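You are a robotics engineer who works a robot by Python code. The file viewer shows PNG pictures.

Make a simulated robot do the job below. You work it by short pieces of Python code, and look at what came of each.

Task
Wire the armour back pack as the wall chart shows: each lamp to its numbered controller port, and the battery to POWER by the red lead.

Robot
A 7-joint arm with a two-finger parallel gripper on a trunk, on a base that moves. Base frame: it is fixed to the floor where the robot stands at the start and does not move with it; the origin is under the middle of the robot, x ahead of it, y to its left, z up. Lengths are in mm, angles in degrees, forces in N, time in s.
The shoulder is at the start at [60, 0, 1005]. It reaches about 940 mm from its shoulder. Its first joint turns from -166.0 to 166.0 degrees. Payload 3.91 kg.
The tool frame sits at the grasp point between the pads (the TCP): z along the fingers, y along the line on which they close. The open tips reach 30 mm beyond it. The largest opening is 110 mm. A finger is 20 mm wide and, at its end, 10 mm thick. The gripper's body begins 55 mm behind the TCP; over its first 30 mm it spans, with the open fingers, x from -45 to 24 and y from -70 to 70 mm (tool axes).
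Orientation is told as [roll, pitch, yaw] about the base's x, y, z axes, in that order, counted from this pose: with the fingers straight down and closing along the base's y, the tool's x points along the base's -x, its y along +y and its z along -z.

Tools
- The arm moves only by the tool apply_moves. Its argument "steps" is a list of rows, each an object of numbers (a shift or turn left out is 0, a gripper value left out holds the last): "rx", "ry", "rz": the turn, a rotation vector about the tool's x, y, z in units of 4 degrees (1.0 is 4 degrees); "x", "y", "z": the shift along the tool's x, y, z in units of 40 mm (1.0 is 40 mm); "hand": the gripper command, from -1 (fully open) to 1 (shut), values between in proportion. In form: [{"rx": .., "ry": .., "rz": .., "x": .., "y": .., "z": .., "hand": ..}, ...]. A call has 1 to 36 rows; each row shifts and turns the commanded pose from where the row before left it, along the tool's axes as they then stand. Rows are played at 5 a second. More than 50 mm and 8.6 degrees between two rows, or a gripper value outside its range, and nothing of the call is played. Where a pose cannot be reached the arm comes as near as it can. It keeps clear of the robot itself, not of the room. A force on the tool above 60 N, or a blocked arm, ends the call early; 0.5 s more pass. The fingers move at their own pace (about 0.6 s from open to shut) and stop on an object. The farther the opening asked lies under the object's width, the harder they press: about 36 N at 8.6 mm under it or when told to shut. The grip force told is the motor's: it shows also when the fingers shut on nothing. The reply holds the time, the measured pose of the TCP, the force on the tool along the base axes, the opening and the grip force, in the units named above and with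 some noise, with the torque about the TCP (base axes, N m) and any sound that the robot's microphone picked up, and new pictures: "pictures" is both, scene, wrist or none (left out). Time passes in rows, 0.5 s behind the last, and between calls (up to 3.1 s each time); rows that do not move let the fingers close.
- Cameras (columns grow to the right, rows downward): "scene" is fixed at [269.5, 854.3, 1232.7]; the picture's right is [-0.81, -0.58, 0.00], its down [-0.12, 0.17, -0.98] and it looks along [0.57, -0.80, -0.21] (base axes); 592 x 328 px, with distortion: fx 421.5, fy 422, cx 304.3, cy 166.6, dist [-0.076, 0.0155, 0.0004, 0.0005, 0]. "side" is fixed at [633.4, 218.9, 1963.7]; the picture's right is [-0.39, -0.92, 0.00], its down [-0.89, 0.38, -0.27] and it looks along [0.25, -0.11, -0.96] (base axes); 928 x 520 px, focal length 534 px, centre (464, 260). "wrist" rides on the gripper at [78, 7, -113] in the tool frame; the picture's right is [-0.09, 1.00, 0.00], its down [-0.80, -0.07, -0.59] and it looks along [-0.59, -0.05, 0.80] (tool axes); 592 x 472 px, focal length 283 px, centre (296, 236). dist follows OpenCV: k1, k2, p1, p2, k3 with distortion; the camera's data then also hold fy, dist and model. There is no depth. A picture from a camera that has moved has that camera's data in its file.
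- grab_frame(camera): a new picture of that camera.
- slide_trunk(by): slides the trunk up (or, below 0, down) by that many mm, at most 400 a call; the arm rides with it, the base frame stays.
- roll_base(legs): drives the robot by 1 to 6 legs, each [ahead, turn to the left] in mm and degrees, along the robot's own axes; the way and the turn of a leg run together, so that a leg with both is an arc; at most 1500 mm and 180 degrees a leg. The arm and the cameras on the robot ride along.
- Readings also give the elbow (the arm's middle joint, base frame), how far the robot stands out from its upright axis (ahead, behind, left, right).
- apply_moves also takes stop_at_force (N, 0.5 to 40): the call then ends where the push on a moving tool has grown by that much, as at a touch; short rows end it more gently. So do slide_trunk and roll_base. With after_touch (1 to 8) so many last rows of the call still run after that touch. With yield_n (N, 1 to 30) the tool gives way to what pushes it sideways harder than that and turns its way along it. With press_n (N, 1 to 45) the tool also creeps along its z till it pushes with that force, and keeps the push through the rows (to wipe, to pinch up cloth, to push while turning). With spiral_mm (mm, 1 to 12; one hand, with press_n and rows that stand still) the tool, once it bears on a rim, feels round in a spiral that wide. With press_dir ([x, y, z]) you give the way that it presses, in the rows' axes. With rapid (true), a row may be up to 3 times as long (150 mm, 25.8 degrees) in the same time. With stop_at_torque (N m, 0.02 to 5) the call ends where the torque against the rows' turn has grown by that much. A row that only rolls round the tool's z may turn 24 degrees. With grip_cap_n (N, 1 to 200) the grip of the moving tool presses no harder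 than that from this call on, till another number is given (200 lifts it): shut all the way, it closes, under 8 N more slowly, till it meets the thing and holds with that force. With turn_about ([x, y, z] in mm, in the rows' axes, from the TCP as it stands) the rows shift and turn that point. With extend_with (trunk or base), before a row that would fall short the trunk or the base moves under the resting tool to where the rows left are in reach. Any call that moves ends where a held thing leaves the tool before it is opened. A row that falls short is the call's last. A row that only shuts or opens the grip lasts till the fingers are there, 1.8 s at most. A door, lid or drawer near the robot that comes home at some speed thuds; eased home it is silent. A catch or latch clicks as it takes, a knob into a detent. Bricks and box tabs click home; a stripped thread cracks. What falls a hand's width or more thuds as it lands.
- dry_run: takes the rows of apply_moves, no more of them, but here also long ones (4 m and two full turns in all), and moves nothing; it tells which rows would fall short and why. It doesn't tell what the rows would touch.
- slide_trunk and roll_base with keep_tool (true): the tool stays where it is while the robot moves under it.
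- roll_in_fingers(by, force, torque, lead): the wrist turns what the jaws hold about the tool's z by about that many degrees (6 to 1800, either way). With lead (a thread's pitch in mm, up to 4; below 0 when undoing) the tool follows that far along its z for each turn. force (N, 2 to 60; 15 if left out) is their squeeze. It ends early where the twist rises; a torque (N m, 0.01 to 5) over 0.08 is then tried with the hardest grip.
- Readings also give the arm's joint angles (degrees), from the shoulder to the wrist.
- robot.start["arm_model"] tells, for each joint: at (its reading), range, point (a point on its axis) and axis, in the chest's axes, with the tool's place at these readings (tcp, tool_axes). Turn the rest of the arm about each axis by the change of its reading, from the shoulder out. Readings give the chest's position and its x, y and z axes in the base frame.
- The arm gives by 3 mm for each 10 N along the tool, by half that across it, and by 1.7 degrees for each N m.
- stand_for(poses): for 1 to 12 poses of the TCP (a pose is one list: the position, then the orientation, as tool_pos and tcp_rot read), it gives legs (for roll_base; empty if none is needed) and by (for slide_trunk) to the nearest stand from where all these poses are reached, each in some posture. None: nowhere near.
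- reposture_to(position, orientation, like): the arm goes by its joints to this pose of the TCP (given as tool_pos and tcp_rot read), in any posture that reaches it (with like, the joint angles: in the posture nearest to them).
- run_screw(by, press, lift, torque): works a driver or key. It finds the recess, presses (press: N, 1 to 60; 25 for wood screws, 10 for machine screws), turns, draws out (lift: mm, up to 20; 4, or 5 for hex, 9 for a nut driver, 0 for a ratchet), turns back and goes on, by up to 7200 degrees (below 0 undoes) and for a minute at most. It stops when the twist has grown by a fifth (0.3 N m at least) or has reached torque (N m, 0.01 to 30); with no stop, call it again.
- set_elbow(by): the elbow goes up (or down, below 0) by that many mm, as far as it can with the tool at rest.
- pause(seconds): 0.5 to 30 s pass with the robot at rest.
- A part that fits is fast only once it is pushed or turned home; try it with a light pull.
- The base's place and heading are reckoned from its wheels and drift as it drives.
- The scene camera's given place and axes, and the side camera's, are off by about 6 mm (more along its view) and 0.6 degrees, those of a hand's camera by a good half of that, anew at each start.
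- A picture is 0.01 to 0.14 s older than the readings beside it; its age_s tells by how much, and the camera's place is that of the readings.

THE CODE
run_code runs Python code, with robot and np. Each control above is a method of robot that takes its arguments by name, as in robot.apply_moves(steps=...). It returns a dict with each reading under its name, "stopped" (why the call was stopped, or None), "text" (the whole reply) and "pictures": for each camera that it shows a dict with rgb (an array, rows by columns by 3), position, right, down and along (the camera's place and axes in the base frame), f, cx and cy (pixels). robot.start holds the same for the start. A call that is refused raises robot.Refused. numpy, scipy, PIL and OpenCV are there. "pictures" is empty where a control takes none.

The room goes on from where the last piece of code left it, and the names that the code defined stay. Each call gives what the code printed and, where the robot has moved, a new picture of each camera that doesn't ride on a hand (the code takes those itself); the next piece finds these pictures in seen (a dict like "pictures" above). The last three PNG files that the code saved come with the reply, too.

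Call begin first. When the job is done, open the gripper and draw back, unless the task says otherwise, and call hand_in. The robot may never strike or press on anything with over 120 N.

Request:
begin()

```text
The code runs in /workdir/runs/start0.
time: 0.0
tool_pos: [459.7, -161.8, 1207.3]
tcp_rot: [0.0, 0.0, 0.0]
force: [-0.6, -0.2, 0.3]
torque: [0.01, 0.01, 0.03]
gripper_width: 110.0
grip_force: 0.1
joint angles: [26.8, 6.4, 5.3, 84.1, -0.6, 89.5, -21.6]
elbow: [132.1, -33.2, 1377.0]
trunk travel left (down, up): [-450.0, 160.0]
robot x, y, heading: [-0.5, 0.7, 0.2]
stands out: [509.0, 250.0, 258.0, 258.0]
chest position: [0.7, -0.3, 1004.4]
chest axes: [[1.0, 0.0, 0.0], [0.0, 1.0, 0.0], [0.0, 0.0, 1.0]]
at 0 s; pictures: scene, side
```

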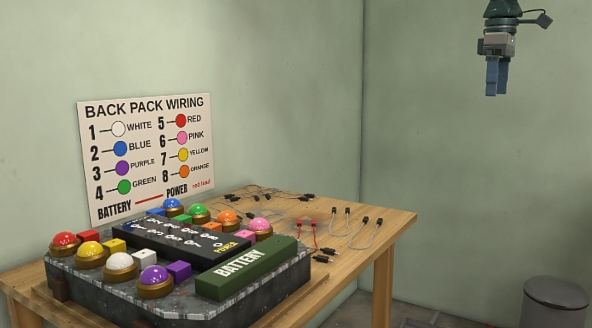

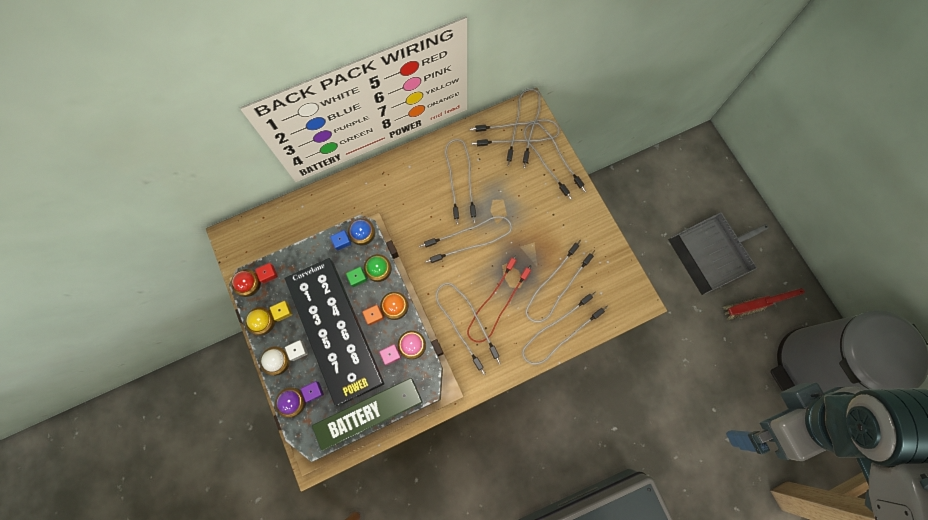

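```python
import pprint
from PIL import Image
s=robot.start
for k,v in s.items():
    if k!='pictures': print(k, v)
for c,p in s['pictures'].items():
    print(c,{k:v for k,v in p.items() if k!='rgb'})
p=s['pictures']['side']['rgb']
Image.fromarray(p[60:510,180:690]).resize((1530,1350),Image.LANCZOS).save('a.png')
p=s['pictures']['scene']['rgb']
Image.fromarray(p[70:328,0:430]).resize((1720,1032),Image.LANCZOS).save('b.png')
w=robot.grab_frame(camera='wrist')
print(w.keys())
print({k:v for k,v in w['pictures']['wrist'].items() if k!='rgb'})
Image.fromarray(w['pictures']['wrist']['rgb']).save('c.png')
```

```text
stopped None
text time: 0.0
tool_pos: [459.7, -161.8, 1207.3]
tcp_rot: [0.0, 0.0, 0.0]
force: [-0.6, -0.2, 0.3]
torque: [0.01, 0.01, 0.03]
gripper_width: 110.0
grip_force: 0.1
joint angles: [26.8, 6.4, 5.3, 84.1, -0.6, 89.5, -21.6]
elbow: [132.1, -33.2, 1377.0]
trunk travel left (down, up): [-450.0, 160.0]
robot x, y, heading: [-0.5, 0.7, 0.2]
stands out: [509.0, 250.0, 258.0, 258.0]
chest position: [0.7, -0.3, 1004.4]
chest axes: [[1.0, 0.0, 0.0], [0.0, 1.0, 0.0], [0.0, 0.0, 1.0]]
time 0.0
tool_pos [459.7, -161.8, 1207.3]
tcp_rot [0.0, 0.0, 0.0]
force [-0.6, -0.2, 0.3]
torque [0.01, 0.01, 0.03]
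gripper_width 110.0
grip_force 0.1
joint angles [26.8, 6.4, 5.3, 84.1, -0.6, 89.5, -21.6]
elbow [132.1, -33.2, 1377.0]
trunk travel left (down, up) [-450.0, 160.0]
robot x, y, heading [-0.5, 0.7, 0.2]
stands out [509.0, 250.0, 258.0, 258.0]
chest position [0.7, -0.3, 1004.4]
chest axes [[1.0, 0.0, 0.0], [0.0, 1.0, 0.0], [0.0, 0.0, 1.0]]
arm_model {'at': [26.83, 6.45, 5.3, 84.07, -0.59, 89.51, -21.56], 'range': [[-164.0, 164.0], [-84.0, 118.0], [-147.0, 147.0], [2.0, 147.0], [-164.0, 164.0], [-115.0, 115.0], [-172.0, 172.0]], 'point': [[60.0, 0.0, -159.9], [60.0, 0.0, 0.1], [71.4, -5.8, 113.3], [133.0, -33.1, 373.4], [237.3, -74.7, 410.3], [458.6, -162.2, 408.3], [458.6, -162.2, 338.3]], 'axis': [[0.0, 0.0, -1.0], [0.4513, 0.8924, 0.0], [0.1002, -0.0507, 0.9937], [0.3675, 0.93, 0.0104], [0.93, -0.3674, -0.0085], [0.3675, 0.93, 0.0001], [0.0001, 0.0, -1.0]], 'slides': [False, False, False, False, False, False, False], 'tcp': [458.7, -162.1, 203.3], 'tool_axes': [[-1.0, 0.0, -0.0001], [0.0, 1.0, 0.0], [0.0001, 0.0, -1.0]]}
scene {'position': array([ 269.5,  854.3, 1232.7]), 'right': array([-0.8142, -0.5806,  0.    ]), 'down': array([-0.1246,  0.1748, -0.9767]), 'along': array([ 0.5671, -0.7952, -0.2147]), 'f': 421.5, 'cx': 304.3, 'cy': 166.6, 'fy': 422.0, 'dist': array([-0.076 ,  0.0155,  0.0004,  0.0005,  0.    ]), 'model': 'radial', 'age_s': 0.101}
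wrist {'position': array([ 379.7, -154.7, 1320.5]), 'right': array([0.0878, 0.9961, 0.0013]), 'down': array([ 0.801 , -0.0713,  0.5945]), 'along': array([ 0.5923, -0.0512, -0.8041]), 'f': 282.9, 'cx': 296.0, 'cy': 236.0, 'age_s': 0.024}
side {'position': array([ 633.4,  218.9, 1963.7]), 'right': array([-0.3894, -0.9211,  0.    ]), 'down': array([-0.8868,  0.375 , -0.27  ]), 'along': array([ 0.2487, -0.1052, -0.9629]), 'f': 533.8, 'cx': 464.0, 'cy': 260.0, 'age_s': 0.099}
dict_keys(['stopped', 'text', 'taken', 'pictures'])
{'position': array([ 379.7, -154.7, 1320.5]), 'right': array([0.0878, 0.9961, 0.0013]), 'down': array([ 0.801 , -0.0713,  0.5945]), 'along': array([ 0.5923, -0.0512, -0.8041]), 'f': 282.9, 'cx': 296.0, 'cy': 236.0, 'age_s': 0.024}
at 0 s; pictures: a.png, b.png, c.png
```

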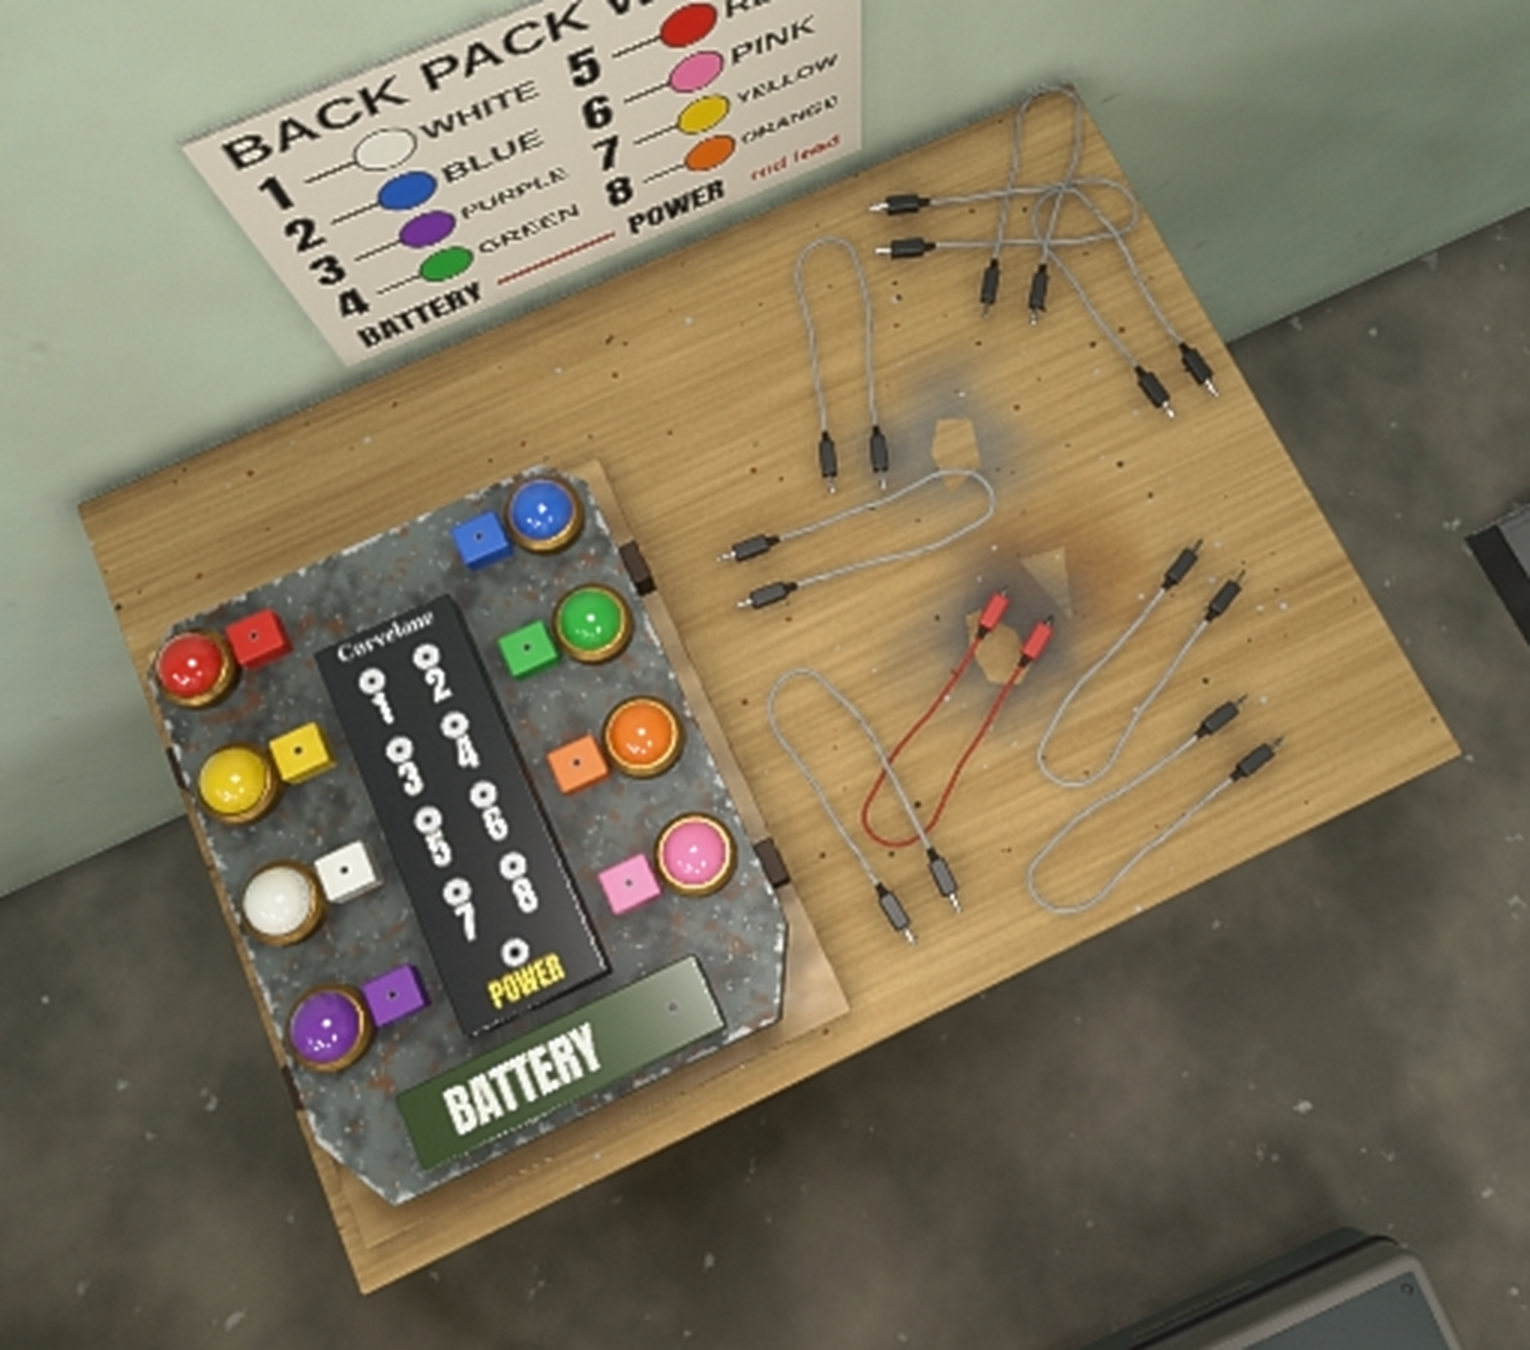

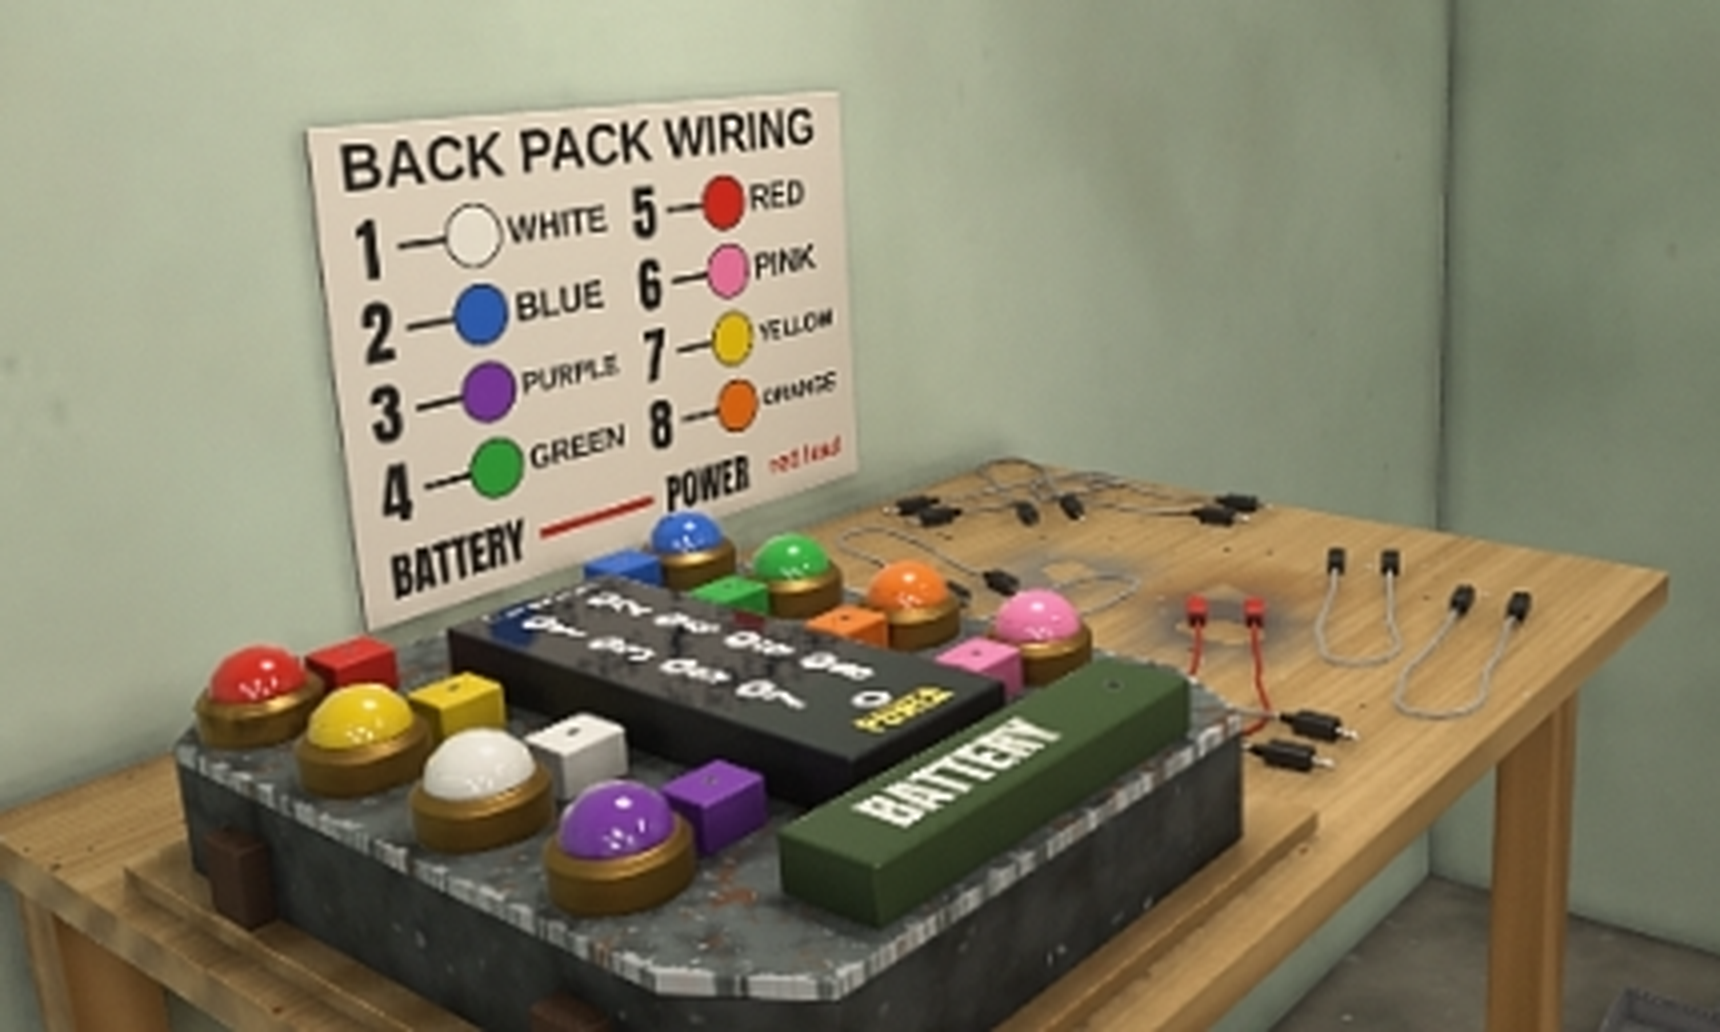

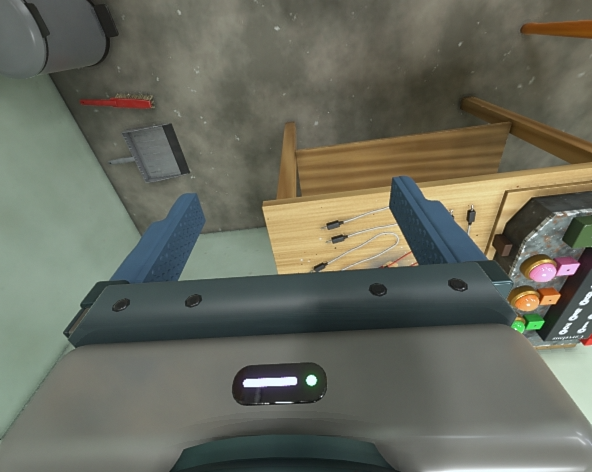

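```python
import cv2, time
from scipy.spatial.transform import Rotation as Rot
np.set_printoptions(precision=2,suppress=True,linewidth=150)
def ray(p,u,v):
    fy=p.get('fy',p['f'])
    if 'dist' in p:
        K=np.array([[p['f'],0,p['cx']],[0,fy,p['cy']],[0,0,1]])
        x,y=cv2.undistortPoints(np.array([[[u,v]]],float),K,np.array(p['dist']))[0,0]
    else: x,y=(u-p['cx'])/p['f'],(v-p['cy'])/fy
    d=np.array(p['along'])+x*np.array(p['right'])+y*np.array(p['down'])
    return np.array(p['position'],float),d/np.linalg.norm(d)
def proj(p,X):
    X=np.atleast_2d(X)-np.array(p['position'])
    z=X@p['along'];x=X@p['right']/z;y=X@p['down']/z
    if 'dist' in p:
        k1,k2,p1,p2,k3=p['dist'];r2=x*x+y*y;g=1+k1*r2+k2*r2*r2
        x,y=x*g+2*p1*x*y+p2*(r2+2*x*x),y*g+p1*(r2+2*y*y)+2*p2*x*y
    return np.stack([p['cx']+p['f']*x,p['cy']+p.get('fy',p['f'])*y],1).squeeze()
def tri(rays):
    A=np.zeros((3,3));b=np.zeros(3)
    for o,d in rays:
        M=np.eye(3)-np.outer(d,d);A+=M;b+=M@o
    X=np.linalg.solve(A,b)
    return X,[float(np.linalg.norm(np.cross(X-o,d))) for o,d in rays]
def onz(p,u,v,z):
    o,d=ray(p,u,v);return o+d*(z-o[2])/d[2]
S0=s['pictures']['side'];C0=s['pictures']['scene']
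def A(u,v): return (180+u/3,60+v/3)
def B(u,v): return (u/4,70+v/4)
for n,a,b in [('tab NR',(1461,752),(1668,572)),('tab FR',(1072,85),(1010,458)),('tab FL',(78,505),(0,838)),
 ('purple',(392,995),(716,774)),('white',(344,870),(575,732)),('yellow',(298,750),(456,685)),('red',(254,636),(352,647)),('batt',(672,1007),(1112,685)),('power',(515,951),(872,699)),('pink',(629,883),(977,652)),('orange',(577,763),(846,617)),('green',(527,648),(729,588)),
 ('redplug',(994,610),(1255,610)),('redplug2',(1038,640),(1255,610)),('plug',(894,910),(1285,757))]:
    print(n,tri([ray(S0,*A(*a)),ray(C0,*B(*b))]))
```

```text
tab NR (array([ 658.3 , -250.11,  852.26]), [7.039467276816154, 7.039467276815914])
tab FR (array([1253.47, -224.4 ,  847.63]), [9.634431671868807, 9.634431671869143])
tab FL (array([1219.81,  599.37,  828.96]), [0.3405551509923438, 0.34055515099235517])
purple (array([777.35, 472.23, 943.33]), [4.831851490259336, 4.8318514902592655])
white (array([863.28, 477.42, 939.72]), [5.498923455889211, 5.498923455889133])
yellow (array([948.26, 481.2 , 940.75]), [5.93711909641231, 5.937119096412484])
red (array([1032.78,  485.43,  940.26]), [6.295912557372325, 6.295912557372495])
batt (array([704.09, 314.67, 946.3 ]), [5.635598544571724, 5.635598544571833])
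power (array([772.77, 392.34, 948.9 ]), [5.46174916657214, 5.461749166572016])
pink (array([785.89, 313.17, 942.2 ]), [6.079191357585546, 6.0791913575853025])
orange (array([870.49, 317.27, 942.15]), [6.242562344601298, 6.242562344601444])
green (array([955.33, 321.48, 940.74]), [6.326569198811747, 6.326569198812117])
redplug (array([862.58,   0.88, 856.63]), [11.971389548525302, 11.971389548525488])
redplug2 (array([846.52,  -9.13, 855.49]), [6.98643676510481, 6.986436765104796])
plug (array([712.29, 160.35, 852.11]), [6.757112935303753, 6.757112935303814])
at 0 s; pictures: none, as the robot has not moved
```

```python
W0=s['pictures']['wrist']
for n,p,uv in [('orange side',S0,(355,515)),('wood side',S0,(772,490)),('base corner',S0,(640,472)),('orange wrist',W0,(523,28)),('orange wrist2',W0,(590,28)),('leg L',W0,(465,102)),('leg R',W0,(290,124)),('bin',S0,(780,370))]:
    print(n,onz(p,*uv,0),onz(p,*uv,300),onz(p,*uv,700))
R0=np.diag([-1.,1,-1])
def rpy2R(r): return Rot.from_euler('xyz',r,degrees=True).as_matrix()@R0
def R2rpy(R): return Rot.from_matrix(R@R0.T).as_euler('xyz',degrees=True)
AM=s['arm_model']
def fk(q):
    R=np.eye(3);t=np.zeros(3);pts=[];axs=[]
    for i in range(7):
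        a=np.array(AM['axis'][i]);a/=np.linalg.norm(a);p=np.array(AM['point'][i])
        pts.append(R@p+t);axs.append(R@a)
        Ri=Rot.from_rotvec(a*np.radians(q[i]-AM['at'][i])).as_matrix()
        t=R@(p-Ri@p)+t;R=R@Ri
    return R@np.array(AM['tcp'])+t,R@np.array(AM['tool_axes']).T,np.array(pts),np.array(axs)
print(fk(np.zeros(7)))
```

```text
orange side [461.8  690.14   0.  ] [488.01 618.15 300.  ] [522.97 522.16 700.  ]
wood side [ -18.14 -645.54    0.  ] [  81.4  -513.48  300.  ] [ 214.12 -337.4   700.  ]
base corner [ 207.89 -258.14    0.  ] [ 272.9  -185.26  300.  ] [359.57 -88.09 700.  ]
orange wrist [458.3  697.66   0.  ] [440.45 504.01 300.  ] [416.64 245.82 700.  ]
orange wrist2 [480.47 949.12   0.  ] [457.58 698.35 300.  ] [427.05 363.98 700.  ]
leg L [702.66 548.35   0.  ] [629.29 388.63 300.  ] [531.46 175.66 700.  ]
leg R [ 726.91 -210.72    0.  ] [ 648.03 -197.99  300.  ] [ 542.85 -181.02  700.  ]
bin [ 316.13 -886.2     0.  ] [ 364.6  -717.37  300.  ] [ 429.23 -492.27  700.  ]
(array([ 59.78,  -0.08, 934.98]), array([[ 1.,  0., -0.],
       [-0.,  1., -0.],
       [ 0.,  0.,  1.]]), array([[  60.  ,    0.  , -159.9 ],
       [  60.  ,    0.  ,    0.1 ],
       [  59.99,   -0.03,  114.02],
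       [  97.8 ,   -0.08,  380.03],
       [  59.93,   -0.06,  492.  ],
       [  59.89,   -0.14,  729.98],
       [  59.88,   -0.15,  799.98]]), array([[ 0.,  0., -1.],
       [-0.,  1.,  0.],
       [-0., -0.,  1.],
       [-0.,  1.,  0.],
       [-0., -0.,  1.],
       [-0.,  1.,  0.],
       [-0., -0.,  1.]]))
at 0 s; pictures: none, as the robot has not moved
```

```python
last={}
def st(r,pr=True):
    global last
    last=r
    if pr: print('t',r['time'],'pos',r['tool_pos'],'rot',r['tcp_rot'],'F',r['force'],'w',r['gripper_width'],'g',r['grip_force'],'q',r['joint angles'],'STOP' if r['stopped'] else '',r['stopped'] or '')
    return r
r=st(robot.roll_base(legs=[[0,28],[365,0],[0,-28]]))
print(r['text'])
r=st(robot.slide_trunk(by=100))
print(r['text'])
```

```text
t 5.5 pos [777.3, 20.1, 1207.6] rot [0.0, 0.0, 1.1] F [0.3, 0.5, 1.1] w 110.0 g 0.0 q [26.8, 6.5, 5.3, 84.1, -0.6, 89.5, -21.5]  
time: 5.5
tool_pos: [777.3, 20.1, 1207.6]
tcp_rot: [0.0, 0.0, 1.1]
force: [0.3, 0.5, 1.1]
torque: [0.01, 0.03, -0.01]
gripper_width: 110.0
grip_force: 0.0
joint angles: [26.8, 6.5, 5.3, 84.1, -0.6, 89.5, -21.5]
elbow: [449.2, 140.9, 1376.6]
trunk travel left (down, up): [-450.0, 160.0]
robot x, y, heading: [318.3, 174.5, 1.0]
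stands out: [509.0, 257.0, 258.0, 258.0]
chest position: [316.0, 172.8, 1005.5]
chest axes: [[0.9998, 0.0192, 0.0], [-0.0192, 0.9998, -0.0001], [0.0, 0.0001, 1.0]]
t 7.2 pos [776.6, 20.9, 1307.7] rot [0.0, 0.0, 1.1] F [-0.4, 0.1, 0.5] w 110.0 g 0.1 q [26.3, 6.4, 4.8, 84.1, -0.5, 89.5, -21.6]  
time: 7.2
tool_pos: [776.6, 20.9, 1307.7]
tcp_rot: [0.0, 0.0, 1.1]
force: [-0.4, 0.1, 0.5]
torque: [0.02, -0.01, 0.01]
gripper_width: 110.0
grip_force: 0.1
joint angles: [26.3, 6.4, 4.8, 84.1, -0.5, 89.5, -21.6]
elbow: [448.8, 145.4, 1479.2]
trunk travel left (down, up): [-550.0, 60.0]
robot x, y, heading: [318.3, 174.5, 1.0]
stands out: [509.0, 257.0, 258.0, 258.0]
chest position: [316.0, 172.6, 1104.0]
chest axes: [[0.9998, 0.0189, -0.0001], [-0.0189, 0.9998, 0.0], [0.0001, 0.0, 1.0]]
at 7 s; pictures: scene, side
```

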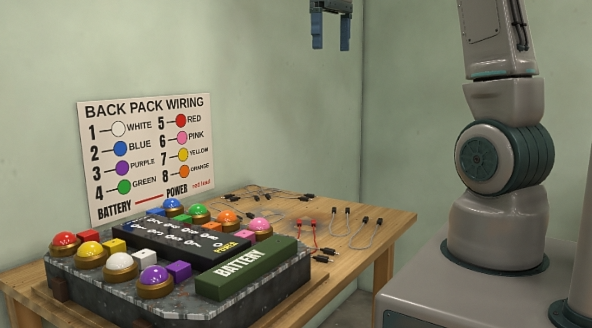

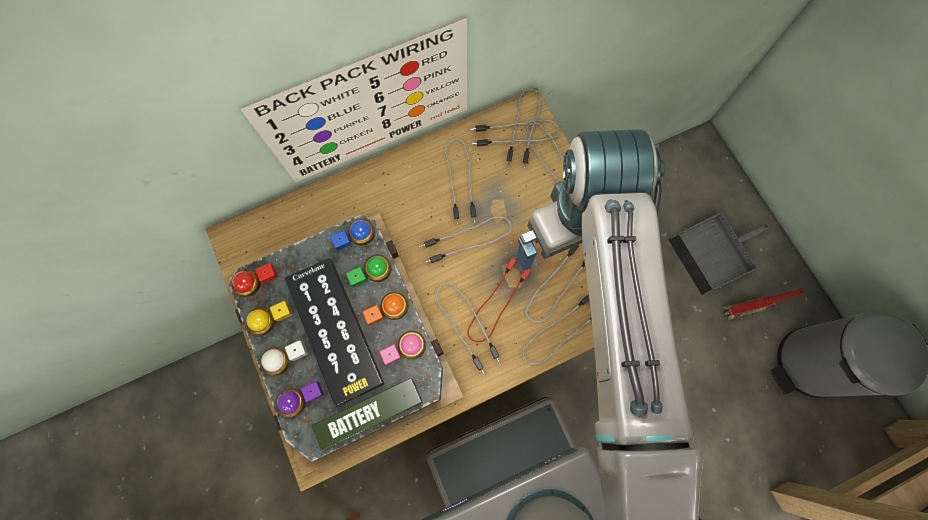

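```python
from scipy.spatial.transform import Slerp
def cur():
    return np.array(last['tool_pos'],float),rpy2R(last['tcp_rot'])
def w2h(w): return float(np.clip(1-2*w/110,-1,1))
def rows_to(p0,Ra,p1,Rb,step=40,astep=7,n=None,about=None):
    # straight line of the point 'about' (tool frame), slerp of the orientation
    ab=np.zeros(3) if about is None else np.array(about,float)
    rv=Rot.from_matrix(Ra.T@Rb).as_rotvec()
    a0=p0+Ra@ab;a1=p1+Rb@ab
    if n is None: n=int(max(1,np.ceil((np.linalg.norm(a1-a0)+np.linalg.norm(rv)*np.linalg.norm(ab))/step),np.ceil(np.degrees(np.linalg.norm(rv))/astep)))
    rows=[];P=p0;R=Ra
    for i in range(1,n+1):
        Rn=Ra@Rot.from_rotvec(rv*i/n).as_matrix();Pn=a0+(a1-a0)*i/n-Rn@ab
        d=R.T@(Pn-P)/40;a=np.degrees(rv/n)/4
        rows.append(dict(x=float(d[0]),y=float(d[1]),z=float(d[2]),rx=float(a[0]),ry=float(a[1]),rz=float(a[2])))
        P,R=Pn,Rn
    return rows
class Halt(Exception): pass
def path_rows(wps,step=40,astep=7,about=None):
    p,R=cur();rows=[]
    for p1,R1 in wps:
        p1=p if p1 is None else np.array(p1,float);R1=R if R1 is None else R1
        rows+=rows_to(p,R,p1,R1,step,astep,about=about);p,R=p1,R1
    return rows,p,R
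def play(rows,pr=False,halt=True,**kw):
    for i in range(0,len(rows),36):
        r=st(robot.apply_moves(steps=rows[i:i+36],**kw),pr)
        if r['stopped']:
            if not pr: st(r)
            if halt: raise Halt(r['text'])
            break
    return r
def go(p=None,R=None,w=None,step=40,astep=7,pr=True,about=None,via=(),**kw):
    rows,p1,R1=path_rows(list(via)+[(p,R)],step,astep,about)
    if w is not None: rows[0]['hand']=w2h(w)
    r=play(rows,**kw)
    if pr: st(r)
    pc,Rc=cur();e=np.linalg.norm(pc-p1);ea=np.degrees(Rot.from_matrix(Rc.T@R1).magnitude())
    if e>3 or ea>1.5:
        print('  off by',round(e,1),'mm',round(ea,1),'deg');
        if (e>12 or ea>5) and not kw: raise Halt(r['text'])
    return r
def toolR(az,tilt,camlow):
    # fingers point toward azimuth az, tilt from straight down. camlow: the camera (+x) is on the under side
    a=np.radians(az);t=np.radians(tilt);h=np.array([np.cos(a),np.sin(a),0])
    z=np.sin(t)*h+np.array([0,0,-np.cos(t)]);x=np.cos(t)*h+np.array([0,0,np.sin(t)])
    if camlow: x=-x
    return np.stack([x,np.cross(z,x),z],1)
shots=[]
def snap(name=None,scale=2,cam='wrist'):
    r=st(robot.apply_moves(steps=[{}],pictures='wrist'),False)
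    p=dict(r['pictures']['wrist']);p['tp'],p['tR']=cur();p['w']=r['gripper_width'];p['q']=r['joint angles'];p['id']=len(shots);shots.append(p)
    if name: Image.fromarray(p['rgb']).resize((592*scale,472*scale),Image.BICUBIC).save(name)
    return p
go([800,380,1200],toolR(0,0,True))
go([850,400,1080],toolR(180,10,False))
p1=snap('a.png')
go([980,400,1060],toolR(180,10,False))
p2=snap('b.png')
print({k:v for k,v in p2.items() if k!='rgb'})
```

```text
t 9.8 pos [801.9, 379.6, 1201.6] rot [0.0, -0.2, -0.1] F [-0.4, 0.2, 0.9] w 110.0 g 0.1 q [-5.6, 14.5, 23.6, 92.2, -6.2, 74.4, 31.3]  
t 11.1 pos [850.1, 399.0, 1079.4] rot [-0.2, 10.1, -0.1] F [-0.7, -0.4, 0.1] w 110.0 g 0.0 q [-6.7, 33.2, 23.7, 86.2, -8.4, 72.0, 32.2]  
t 12.7 pos [975.8, 397.7, 1057.7] rot [-0.1, 10.1, 0.0] F [-1.0, 0.0, 0.1] w 110.0 g 0.0 q [-10.2, 54.3, 19.9, 50.2, -12.0, 86.9, 26.2]  
  off by 5.3 mm 0.1 deg
{'position': array([ 919.7,  407.1, 1183.4]), 'right': array([ 0.09,  1.  , -0.01]), 'down': array([ 0.89, -0.07,  0.44]), 'along': array([ 0.44, -0.05, -0.9 ]), 'f': 282.9, 'cx': 296.0, 'cy': 236.0, 'age_s': 0.045, 'tp': array([ 976.1,  398.1, 1057.4]), 'tR': array([[-0.98,  0.  , -0.18],
       [ 0.  ,  1.  ,  0.  ],
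       [ 0.18,  0.  , -0.98]]), 'w': 110.0, 'q': [-10.1, 54.3, 20.0, 50.2, -11.8, 86.8, 26.1], 'id': 1}
at 13 s; pictures: scene, side, a.png, b.png
```

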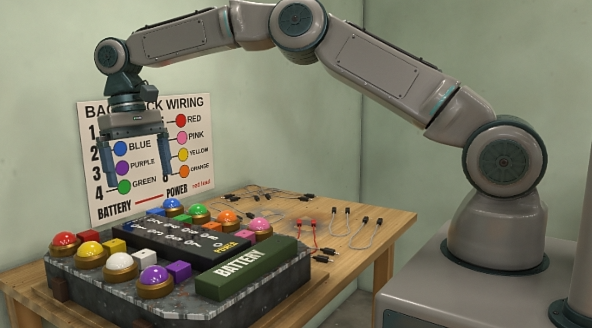

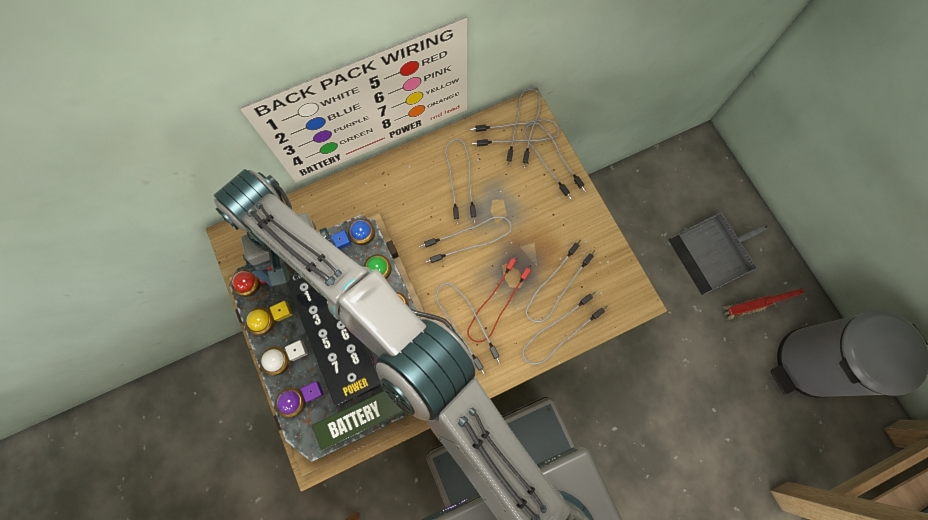

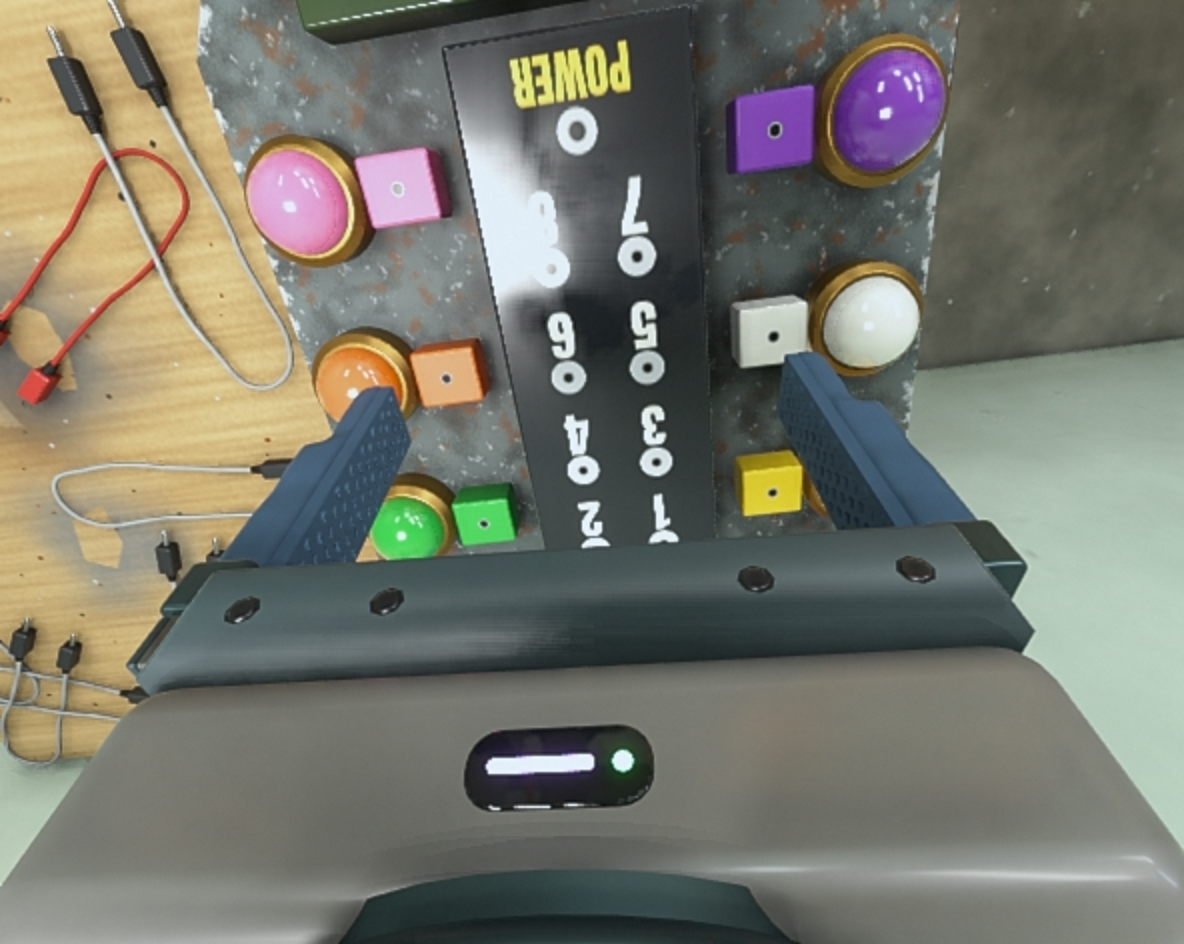

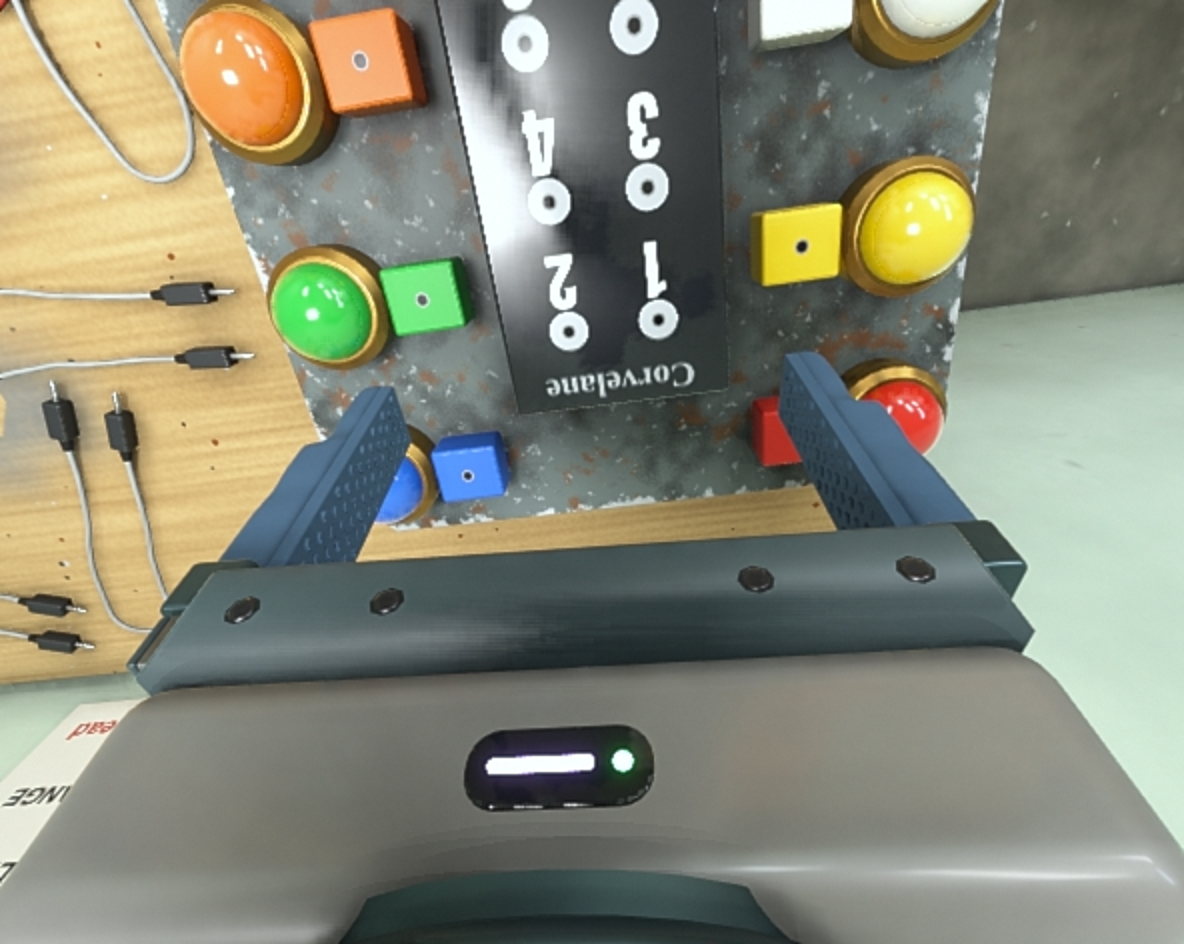

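```python
for i in range(2): go([980,400,1060],toolR(180,10,False))
print(last['text'])
views=[([960,400,1100],toolR(0,0,True)),([900,400,1120],toolR(0,15,True)),([800,380,1100],toolR(0,0,True)),([740,370,1050],toolR(0,10,True)),
([800,400,1100],toolR(60,10,True)),([920,440,1100],toolR(70,10,True)),([900,340,1100],toolR(-60,5,True)),([800,340,1100],toolR(-60,10,True)),([990,400,1030],toolR(0,20,True))]
for p,R in views:
    go(p,R,pr=False);go(p,R);snap()
def sheet(ps,name,cols=3,scale=1):
    ims=[cv2.resize(p['rgb'] if isinstance(p,dict) else p,None,fx=scale,fy=scale,interpolation=cv2.INTER_CUBIC) for p in ps]
    while len(ims)%cols: ims.append(np.zeros_like(ims[0]))
    Image.fromarray(np.vstack([np.hstack(ims[i:i+cols]) for i in range(0,len(ims),cols)])).save(name)
sheet([p['rgb'][:300] for p in shots[2:]],'a.png')
```

```text
t 13.9 pos [981.1, 401.0, 1059.3] rot [0.0, 10.2, 0.0] F [-0.2, 0.4, -0.6] w 110.0 g 0.1 q [-10.5, 55.3, 19.9, 47.7, -12.0, 88.2, 26.0]  
t 14.4 pos [979.6, 399.6, 1061.6] rot [0.5, 9.8, 0.0] F [-0.4, -0.3, -0.2] w 110.0 g 0.0 q [-10.2, 54.6, 20.0, 49.0, -11.8, 87.3, 26.0]  
time: 14.4
tool_pos: [979.6, 399.6, 1061.6]
tcp_rot: [0.5, 9.8, 0.0]
force: [-0.4, -0.3, -0.2]
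torque: [0.0, -0.03, 0.01]
gripper_width: 110.0
grip_force: 0.0
joint angles: [-10.2, 54.6, 20.0, 49.0, -11.8, 87.3, 26.0]
elbow: [696.6, 251.7, 1295.1]
joints allow a turn about the tool's z of: [160.0, -210.0]
trunk travel left (down, up): [-550.0, 60.0]
robot x, y, heading: [318.3, 174.5, 1.0]
stands out: [761.0, 257.0, 285.0, 258.0]
chest position: [314.0, 173.3, 1104.8]
chest axes: [[0.9998, 0.019, 0.0002], [-0.019, 0.9998, 0.0], [-0.0002, 0.0, 1.0]]
t 15.9 pos [961.3, 401.4, 1100.4] rot [-0.1, 0.0, 0.0] F [0.5, 0.2, 0.0] w 110.0 g 0.1 q [-10.0, 43.0, 19.3, 63.8, -13.7, 75.3, 29.0]  
t 18.2 pos [899.6, 400.7, 1120.7] rot [-0.1, -14.8, -0.1] F [-0.3, -0.1, 0.7] w 110.0 g 0.1 q [-11.6, 25.3, 17.7, 90.9, -18.1, 52.9, 37.4]  
t 20.6 pos [801.3, 378.7, 1099.6] rot [0.0, 0.1, 0.0] F [0.0, -0.8, -0.3] w 110.0 g 0.1 q [-5.9, 19.4, 23.2, 103.2, -8.6, 59.2, 33.5]  
t 22.2 pos [739.1, 370.5, 1051.1] rot [0.0, -9.8, 0.3] F [0.4, 0.4, 0.3] w 110.0 g 0.0 q [-9.8, 11.4, 21.9, 123.8, -15.4, 38.4, 43.3]  
  off by 3.8 mm 0.4 deg
t 25.2 pos [798.4, 400.2, 1099.5] rot [-0.2, -10.3, 60.0] F [0.7, -0.3, 0.2] w 110.0 g 0.1 q [4.8, 17.9, 35.2, 108.0, -6.9, 48.4, -26.4]  
t 27.6 pos [920.9, 440.1, 1099.1] rot [-0.2, -10.2, 69.9] F [0.3, 0.0, -0.1] w 110.0 g 0.1 q [-2.0, 37.5, 33.1, 78.5, -14.6, 61.5, -34.6]  
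t 32.8 pos [900.0, 338.7, 1097.8] rot [-0.1, -4.9, -59.9] F [-0.4, 0.0, 0.1] w 110.0 g 0.0 q [-17.9, 28.5, 0.3, 87.1, -5.5, 63.7, 81.6]  
  off by 3.2 mm 0.4 deg
t 34.6 pos [801.5, 339.4, 1099.2] rot [0.1, -10.1, -60.4] F [-0.8, -1.0, -0.8] w 110.0 g 0.2 q [-25.4, 15.6, -0.9, 107.5, -11.9, 56.6, 92.6]  
t 37.5 pos [989.2, 400.9, 1030.5] rot [-0.3, -20.0, 0.1] F [-0.4, 0.1, 0.5] w 110.0 g 0.1 q [-14.8, 40.1, 10.5, 81.8, -22.0, 42.0, 37.2]
at 38 s; pictures: scene, side, a.png
```

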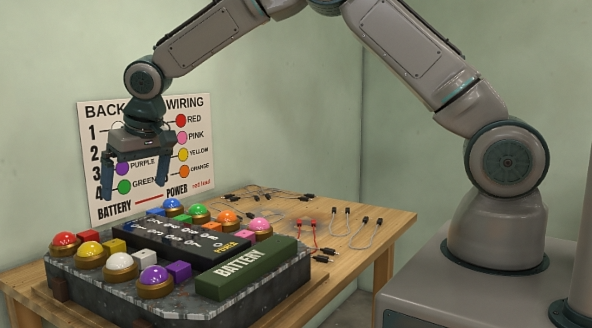

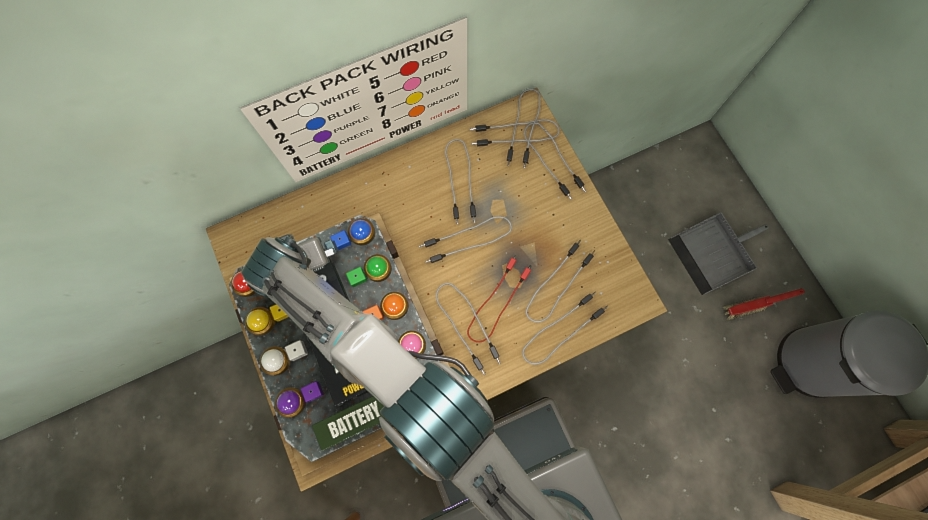

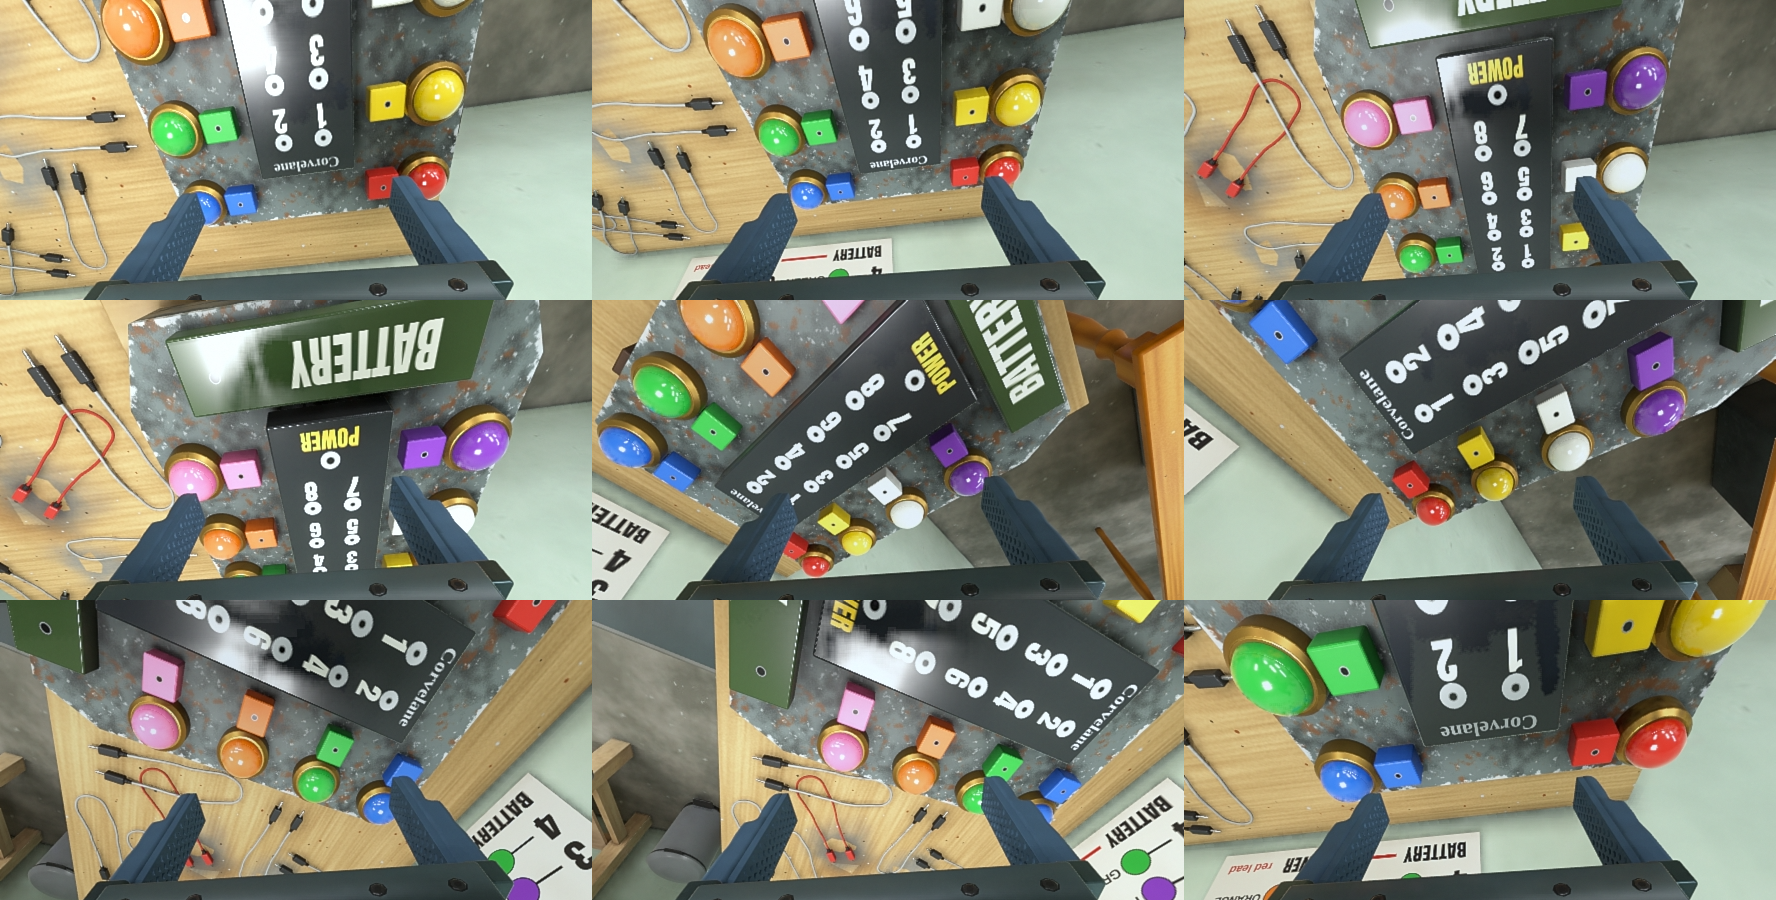

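```python
from scipy.optimize import least_squares
pk={0:dict(P=(577,131),p7=(637,257),p8=(551,269),p5=(647,368),p6=(569,377),p3=(656,462),p4=(583,470),purple=(775,130),white=(773,337),yellow=(772,492),pink=(398,189),orange=(446,379),green=(484,524)),
1:dict(p5=(634,26),p6=(525,43),p3=(647,187),p4=(549,202),p1=(658,320),p2=(569,332),yellow=(802,246),orange=(360,61),green=(422,300),blue=(467,476))}
H={}
for n in pk[0]:
    if n in pk[1]: print(n,tri([ray(shots[i],pk[i][n][0]/2-.25,pk[i][n][1]/2-.25) for i in (0,1)]))
zz=np.mean([tri([ray(shots[i],pk[i][n][0]/2-.25,pk[i][n][1]/2-.25) for i in (0,1)])[0][2] for n in ['yellow','orange','green']])
for i in (0,1):
    for n,(u,v) in pk[i].items(): H[n]=onz(shots[i],u/2-.25,v/2-.25,zz+(4 if n[0] in 'pP' and len(n)<3 else 0))
H['red']=onz(shots[10],1594-1184,752-600,zz);H['batt']=onz(shots[8],45,28,zz+4)
print(H)
def darkblob(p,uv,rad=5,srch=5):
    g=p['rgb'].astype(float).max(2) if False else cv2.cvtColor(p['rgb'],cv2.COLOR_RGB2GRAY).astype(float)
    u,v=int(round(uv[0])),int(round(uv[1]))
    if u<10 or v<7 or u>582 or v>280: return None
    d=cv2.GaussianBlur(g,(0,0),2.6)-cv2.GaussianBlur(g,(0,0),1.3)
    v0=max(0,v-srch);w=d[v0:v+srch+1,u-srch:u+srch+1]
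    j,i=np.unravel_index(w.argmax(),w.shape);j+=v0;i+=u-srch
    if j<2: return None
    du=(d[j,i-1]-d[j,i+1])/(2*(d[j,i-1]-2*d[j,i]+d[j,i+1]));dv=(d[j-1,i]-d[j+1,i])/(2*(d[j-1,i]-2*d[j,i]+d[j+1,i]))
    return np.array([i+du,j+dv]),d[j,i]
obs=[];ims=[]
for p in shots:
    im=cv2.resize(p['rgb'][:290],None,fx=2,fy=2)
    for n,X in H.items():
        uv=proj(p,X);b=darkblob(p,uv,srch=4)
        cv2.circle(im,tuple((uv*2+.5).astype(int)),2,(255,0,0),-1)
        if b is not None and b[1]>8:
            obs.append((p['id'],n,b[0]));cv2.circle(im,tuple((b[0]*2+.5).round().astype(int)),9,(0,255,0),1)
    ims.append(im)
sheet(ims[2:8],'a.png',2)
print(len(obs))
```

```text
p5 (array([869.53, 422.2 , 941.31]), [0.15550260641246186, 0.1555026064123439])
p6 (array([870.88, 384.44, 941.3 ]), [0.050487815342588366, 0.05048781534256537])
p3 (array([919.23, 424.5 , 941.86]), [0.08087231571580135, 0.08087231571587367])
p4 (array([921.13, 386.58, 941.25]), [0.11021743042362207, 0.11021743042372309])
yellow (array([946.25, 487.11, 933.66]), [0.20299643203573092, 0.20299643203564044])
orange (array([869.18, 322.76, 933.44]), [0.19011912671825754, 0.19011912671833228])
green (array([954.17, 327.03, 933.81]), [0.05662609704457174, 0.05662609704443456])
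{'P': array([769.73, 398.34, 937.64]), 'p7': array([819.86, 420.08, 937.64]), 'p8': array([821.61, 381.41, 937.64]), 'p5': array([868.77, 422.59, 937.64]), 'p6': array([870.14, 384.05, 937.64]), 'p3': array([919.23, 424.88, 937.64]), 'p4': array([921.15, 386.39, 937.64]), 'purple': array([776.25, 479.16, 933.64]), 'white': array([861.61, 482.92, 933.64]), 'yellow': array([946.27, 487.33, 933.64]), 'pink': array([783.93, 319.1 , 933.64]), 'orange': array([869.22, 323.03, 933.64]), 'green': array([954.18, 327.04, 933.64]), 'p1': array([970.32, 427.32, 937.64]), 'p2': array([972.21, 388.89, 937.64]), 'blue': array([1039.37,  330.73,  933.64]), 'red': array([1034.94,  491.17,  933.64]), 'batt': array([699.73, 318.24, 937.64])}
125
at 38 s; pictures: none, as the robot has not moved
```

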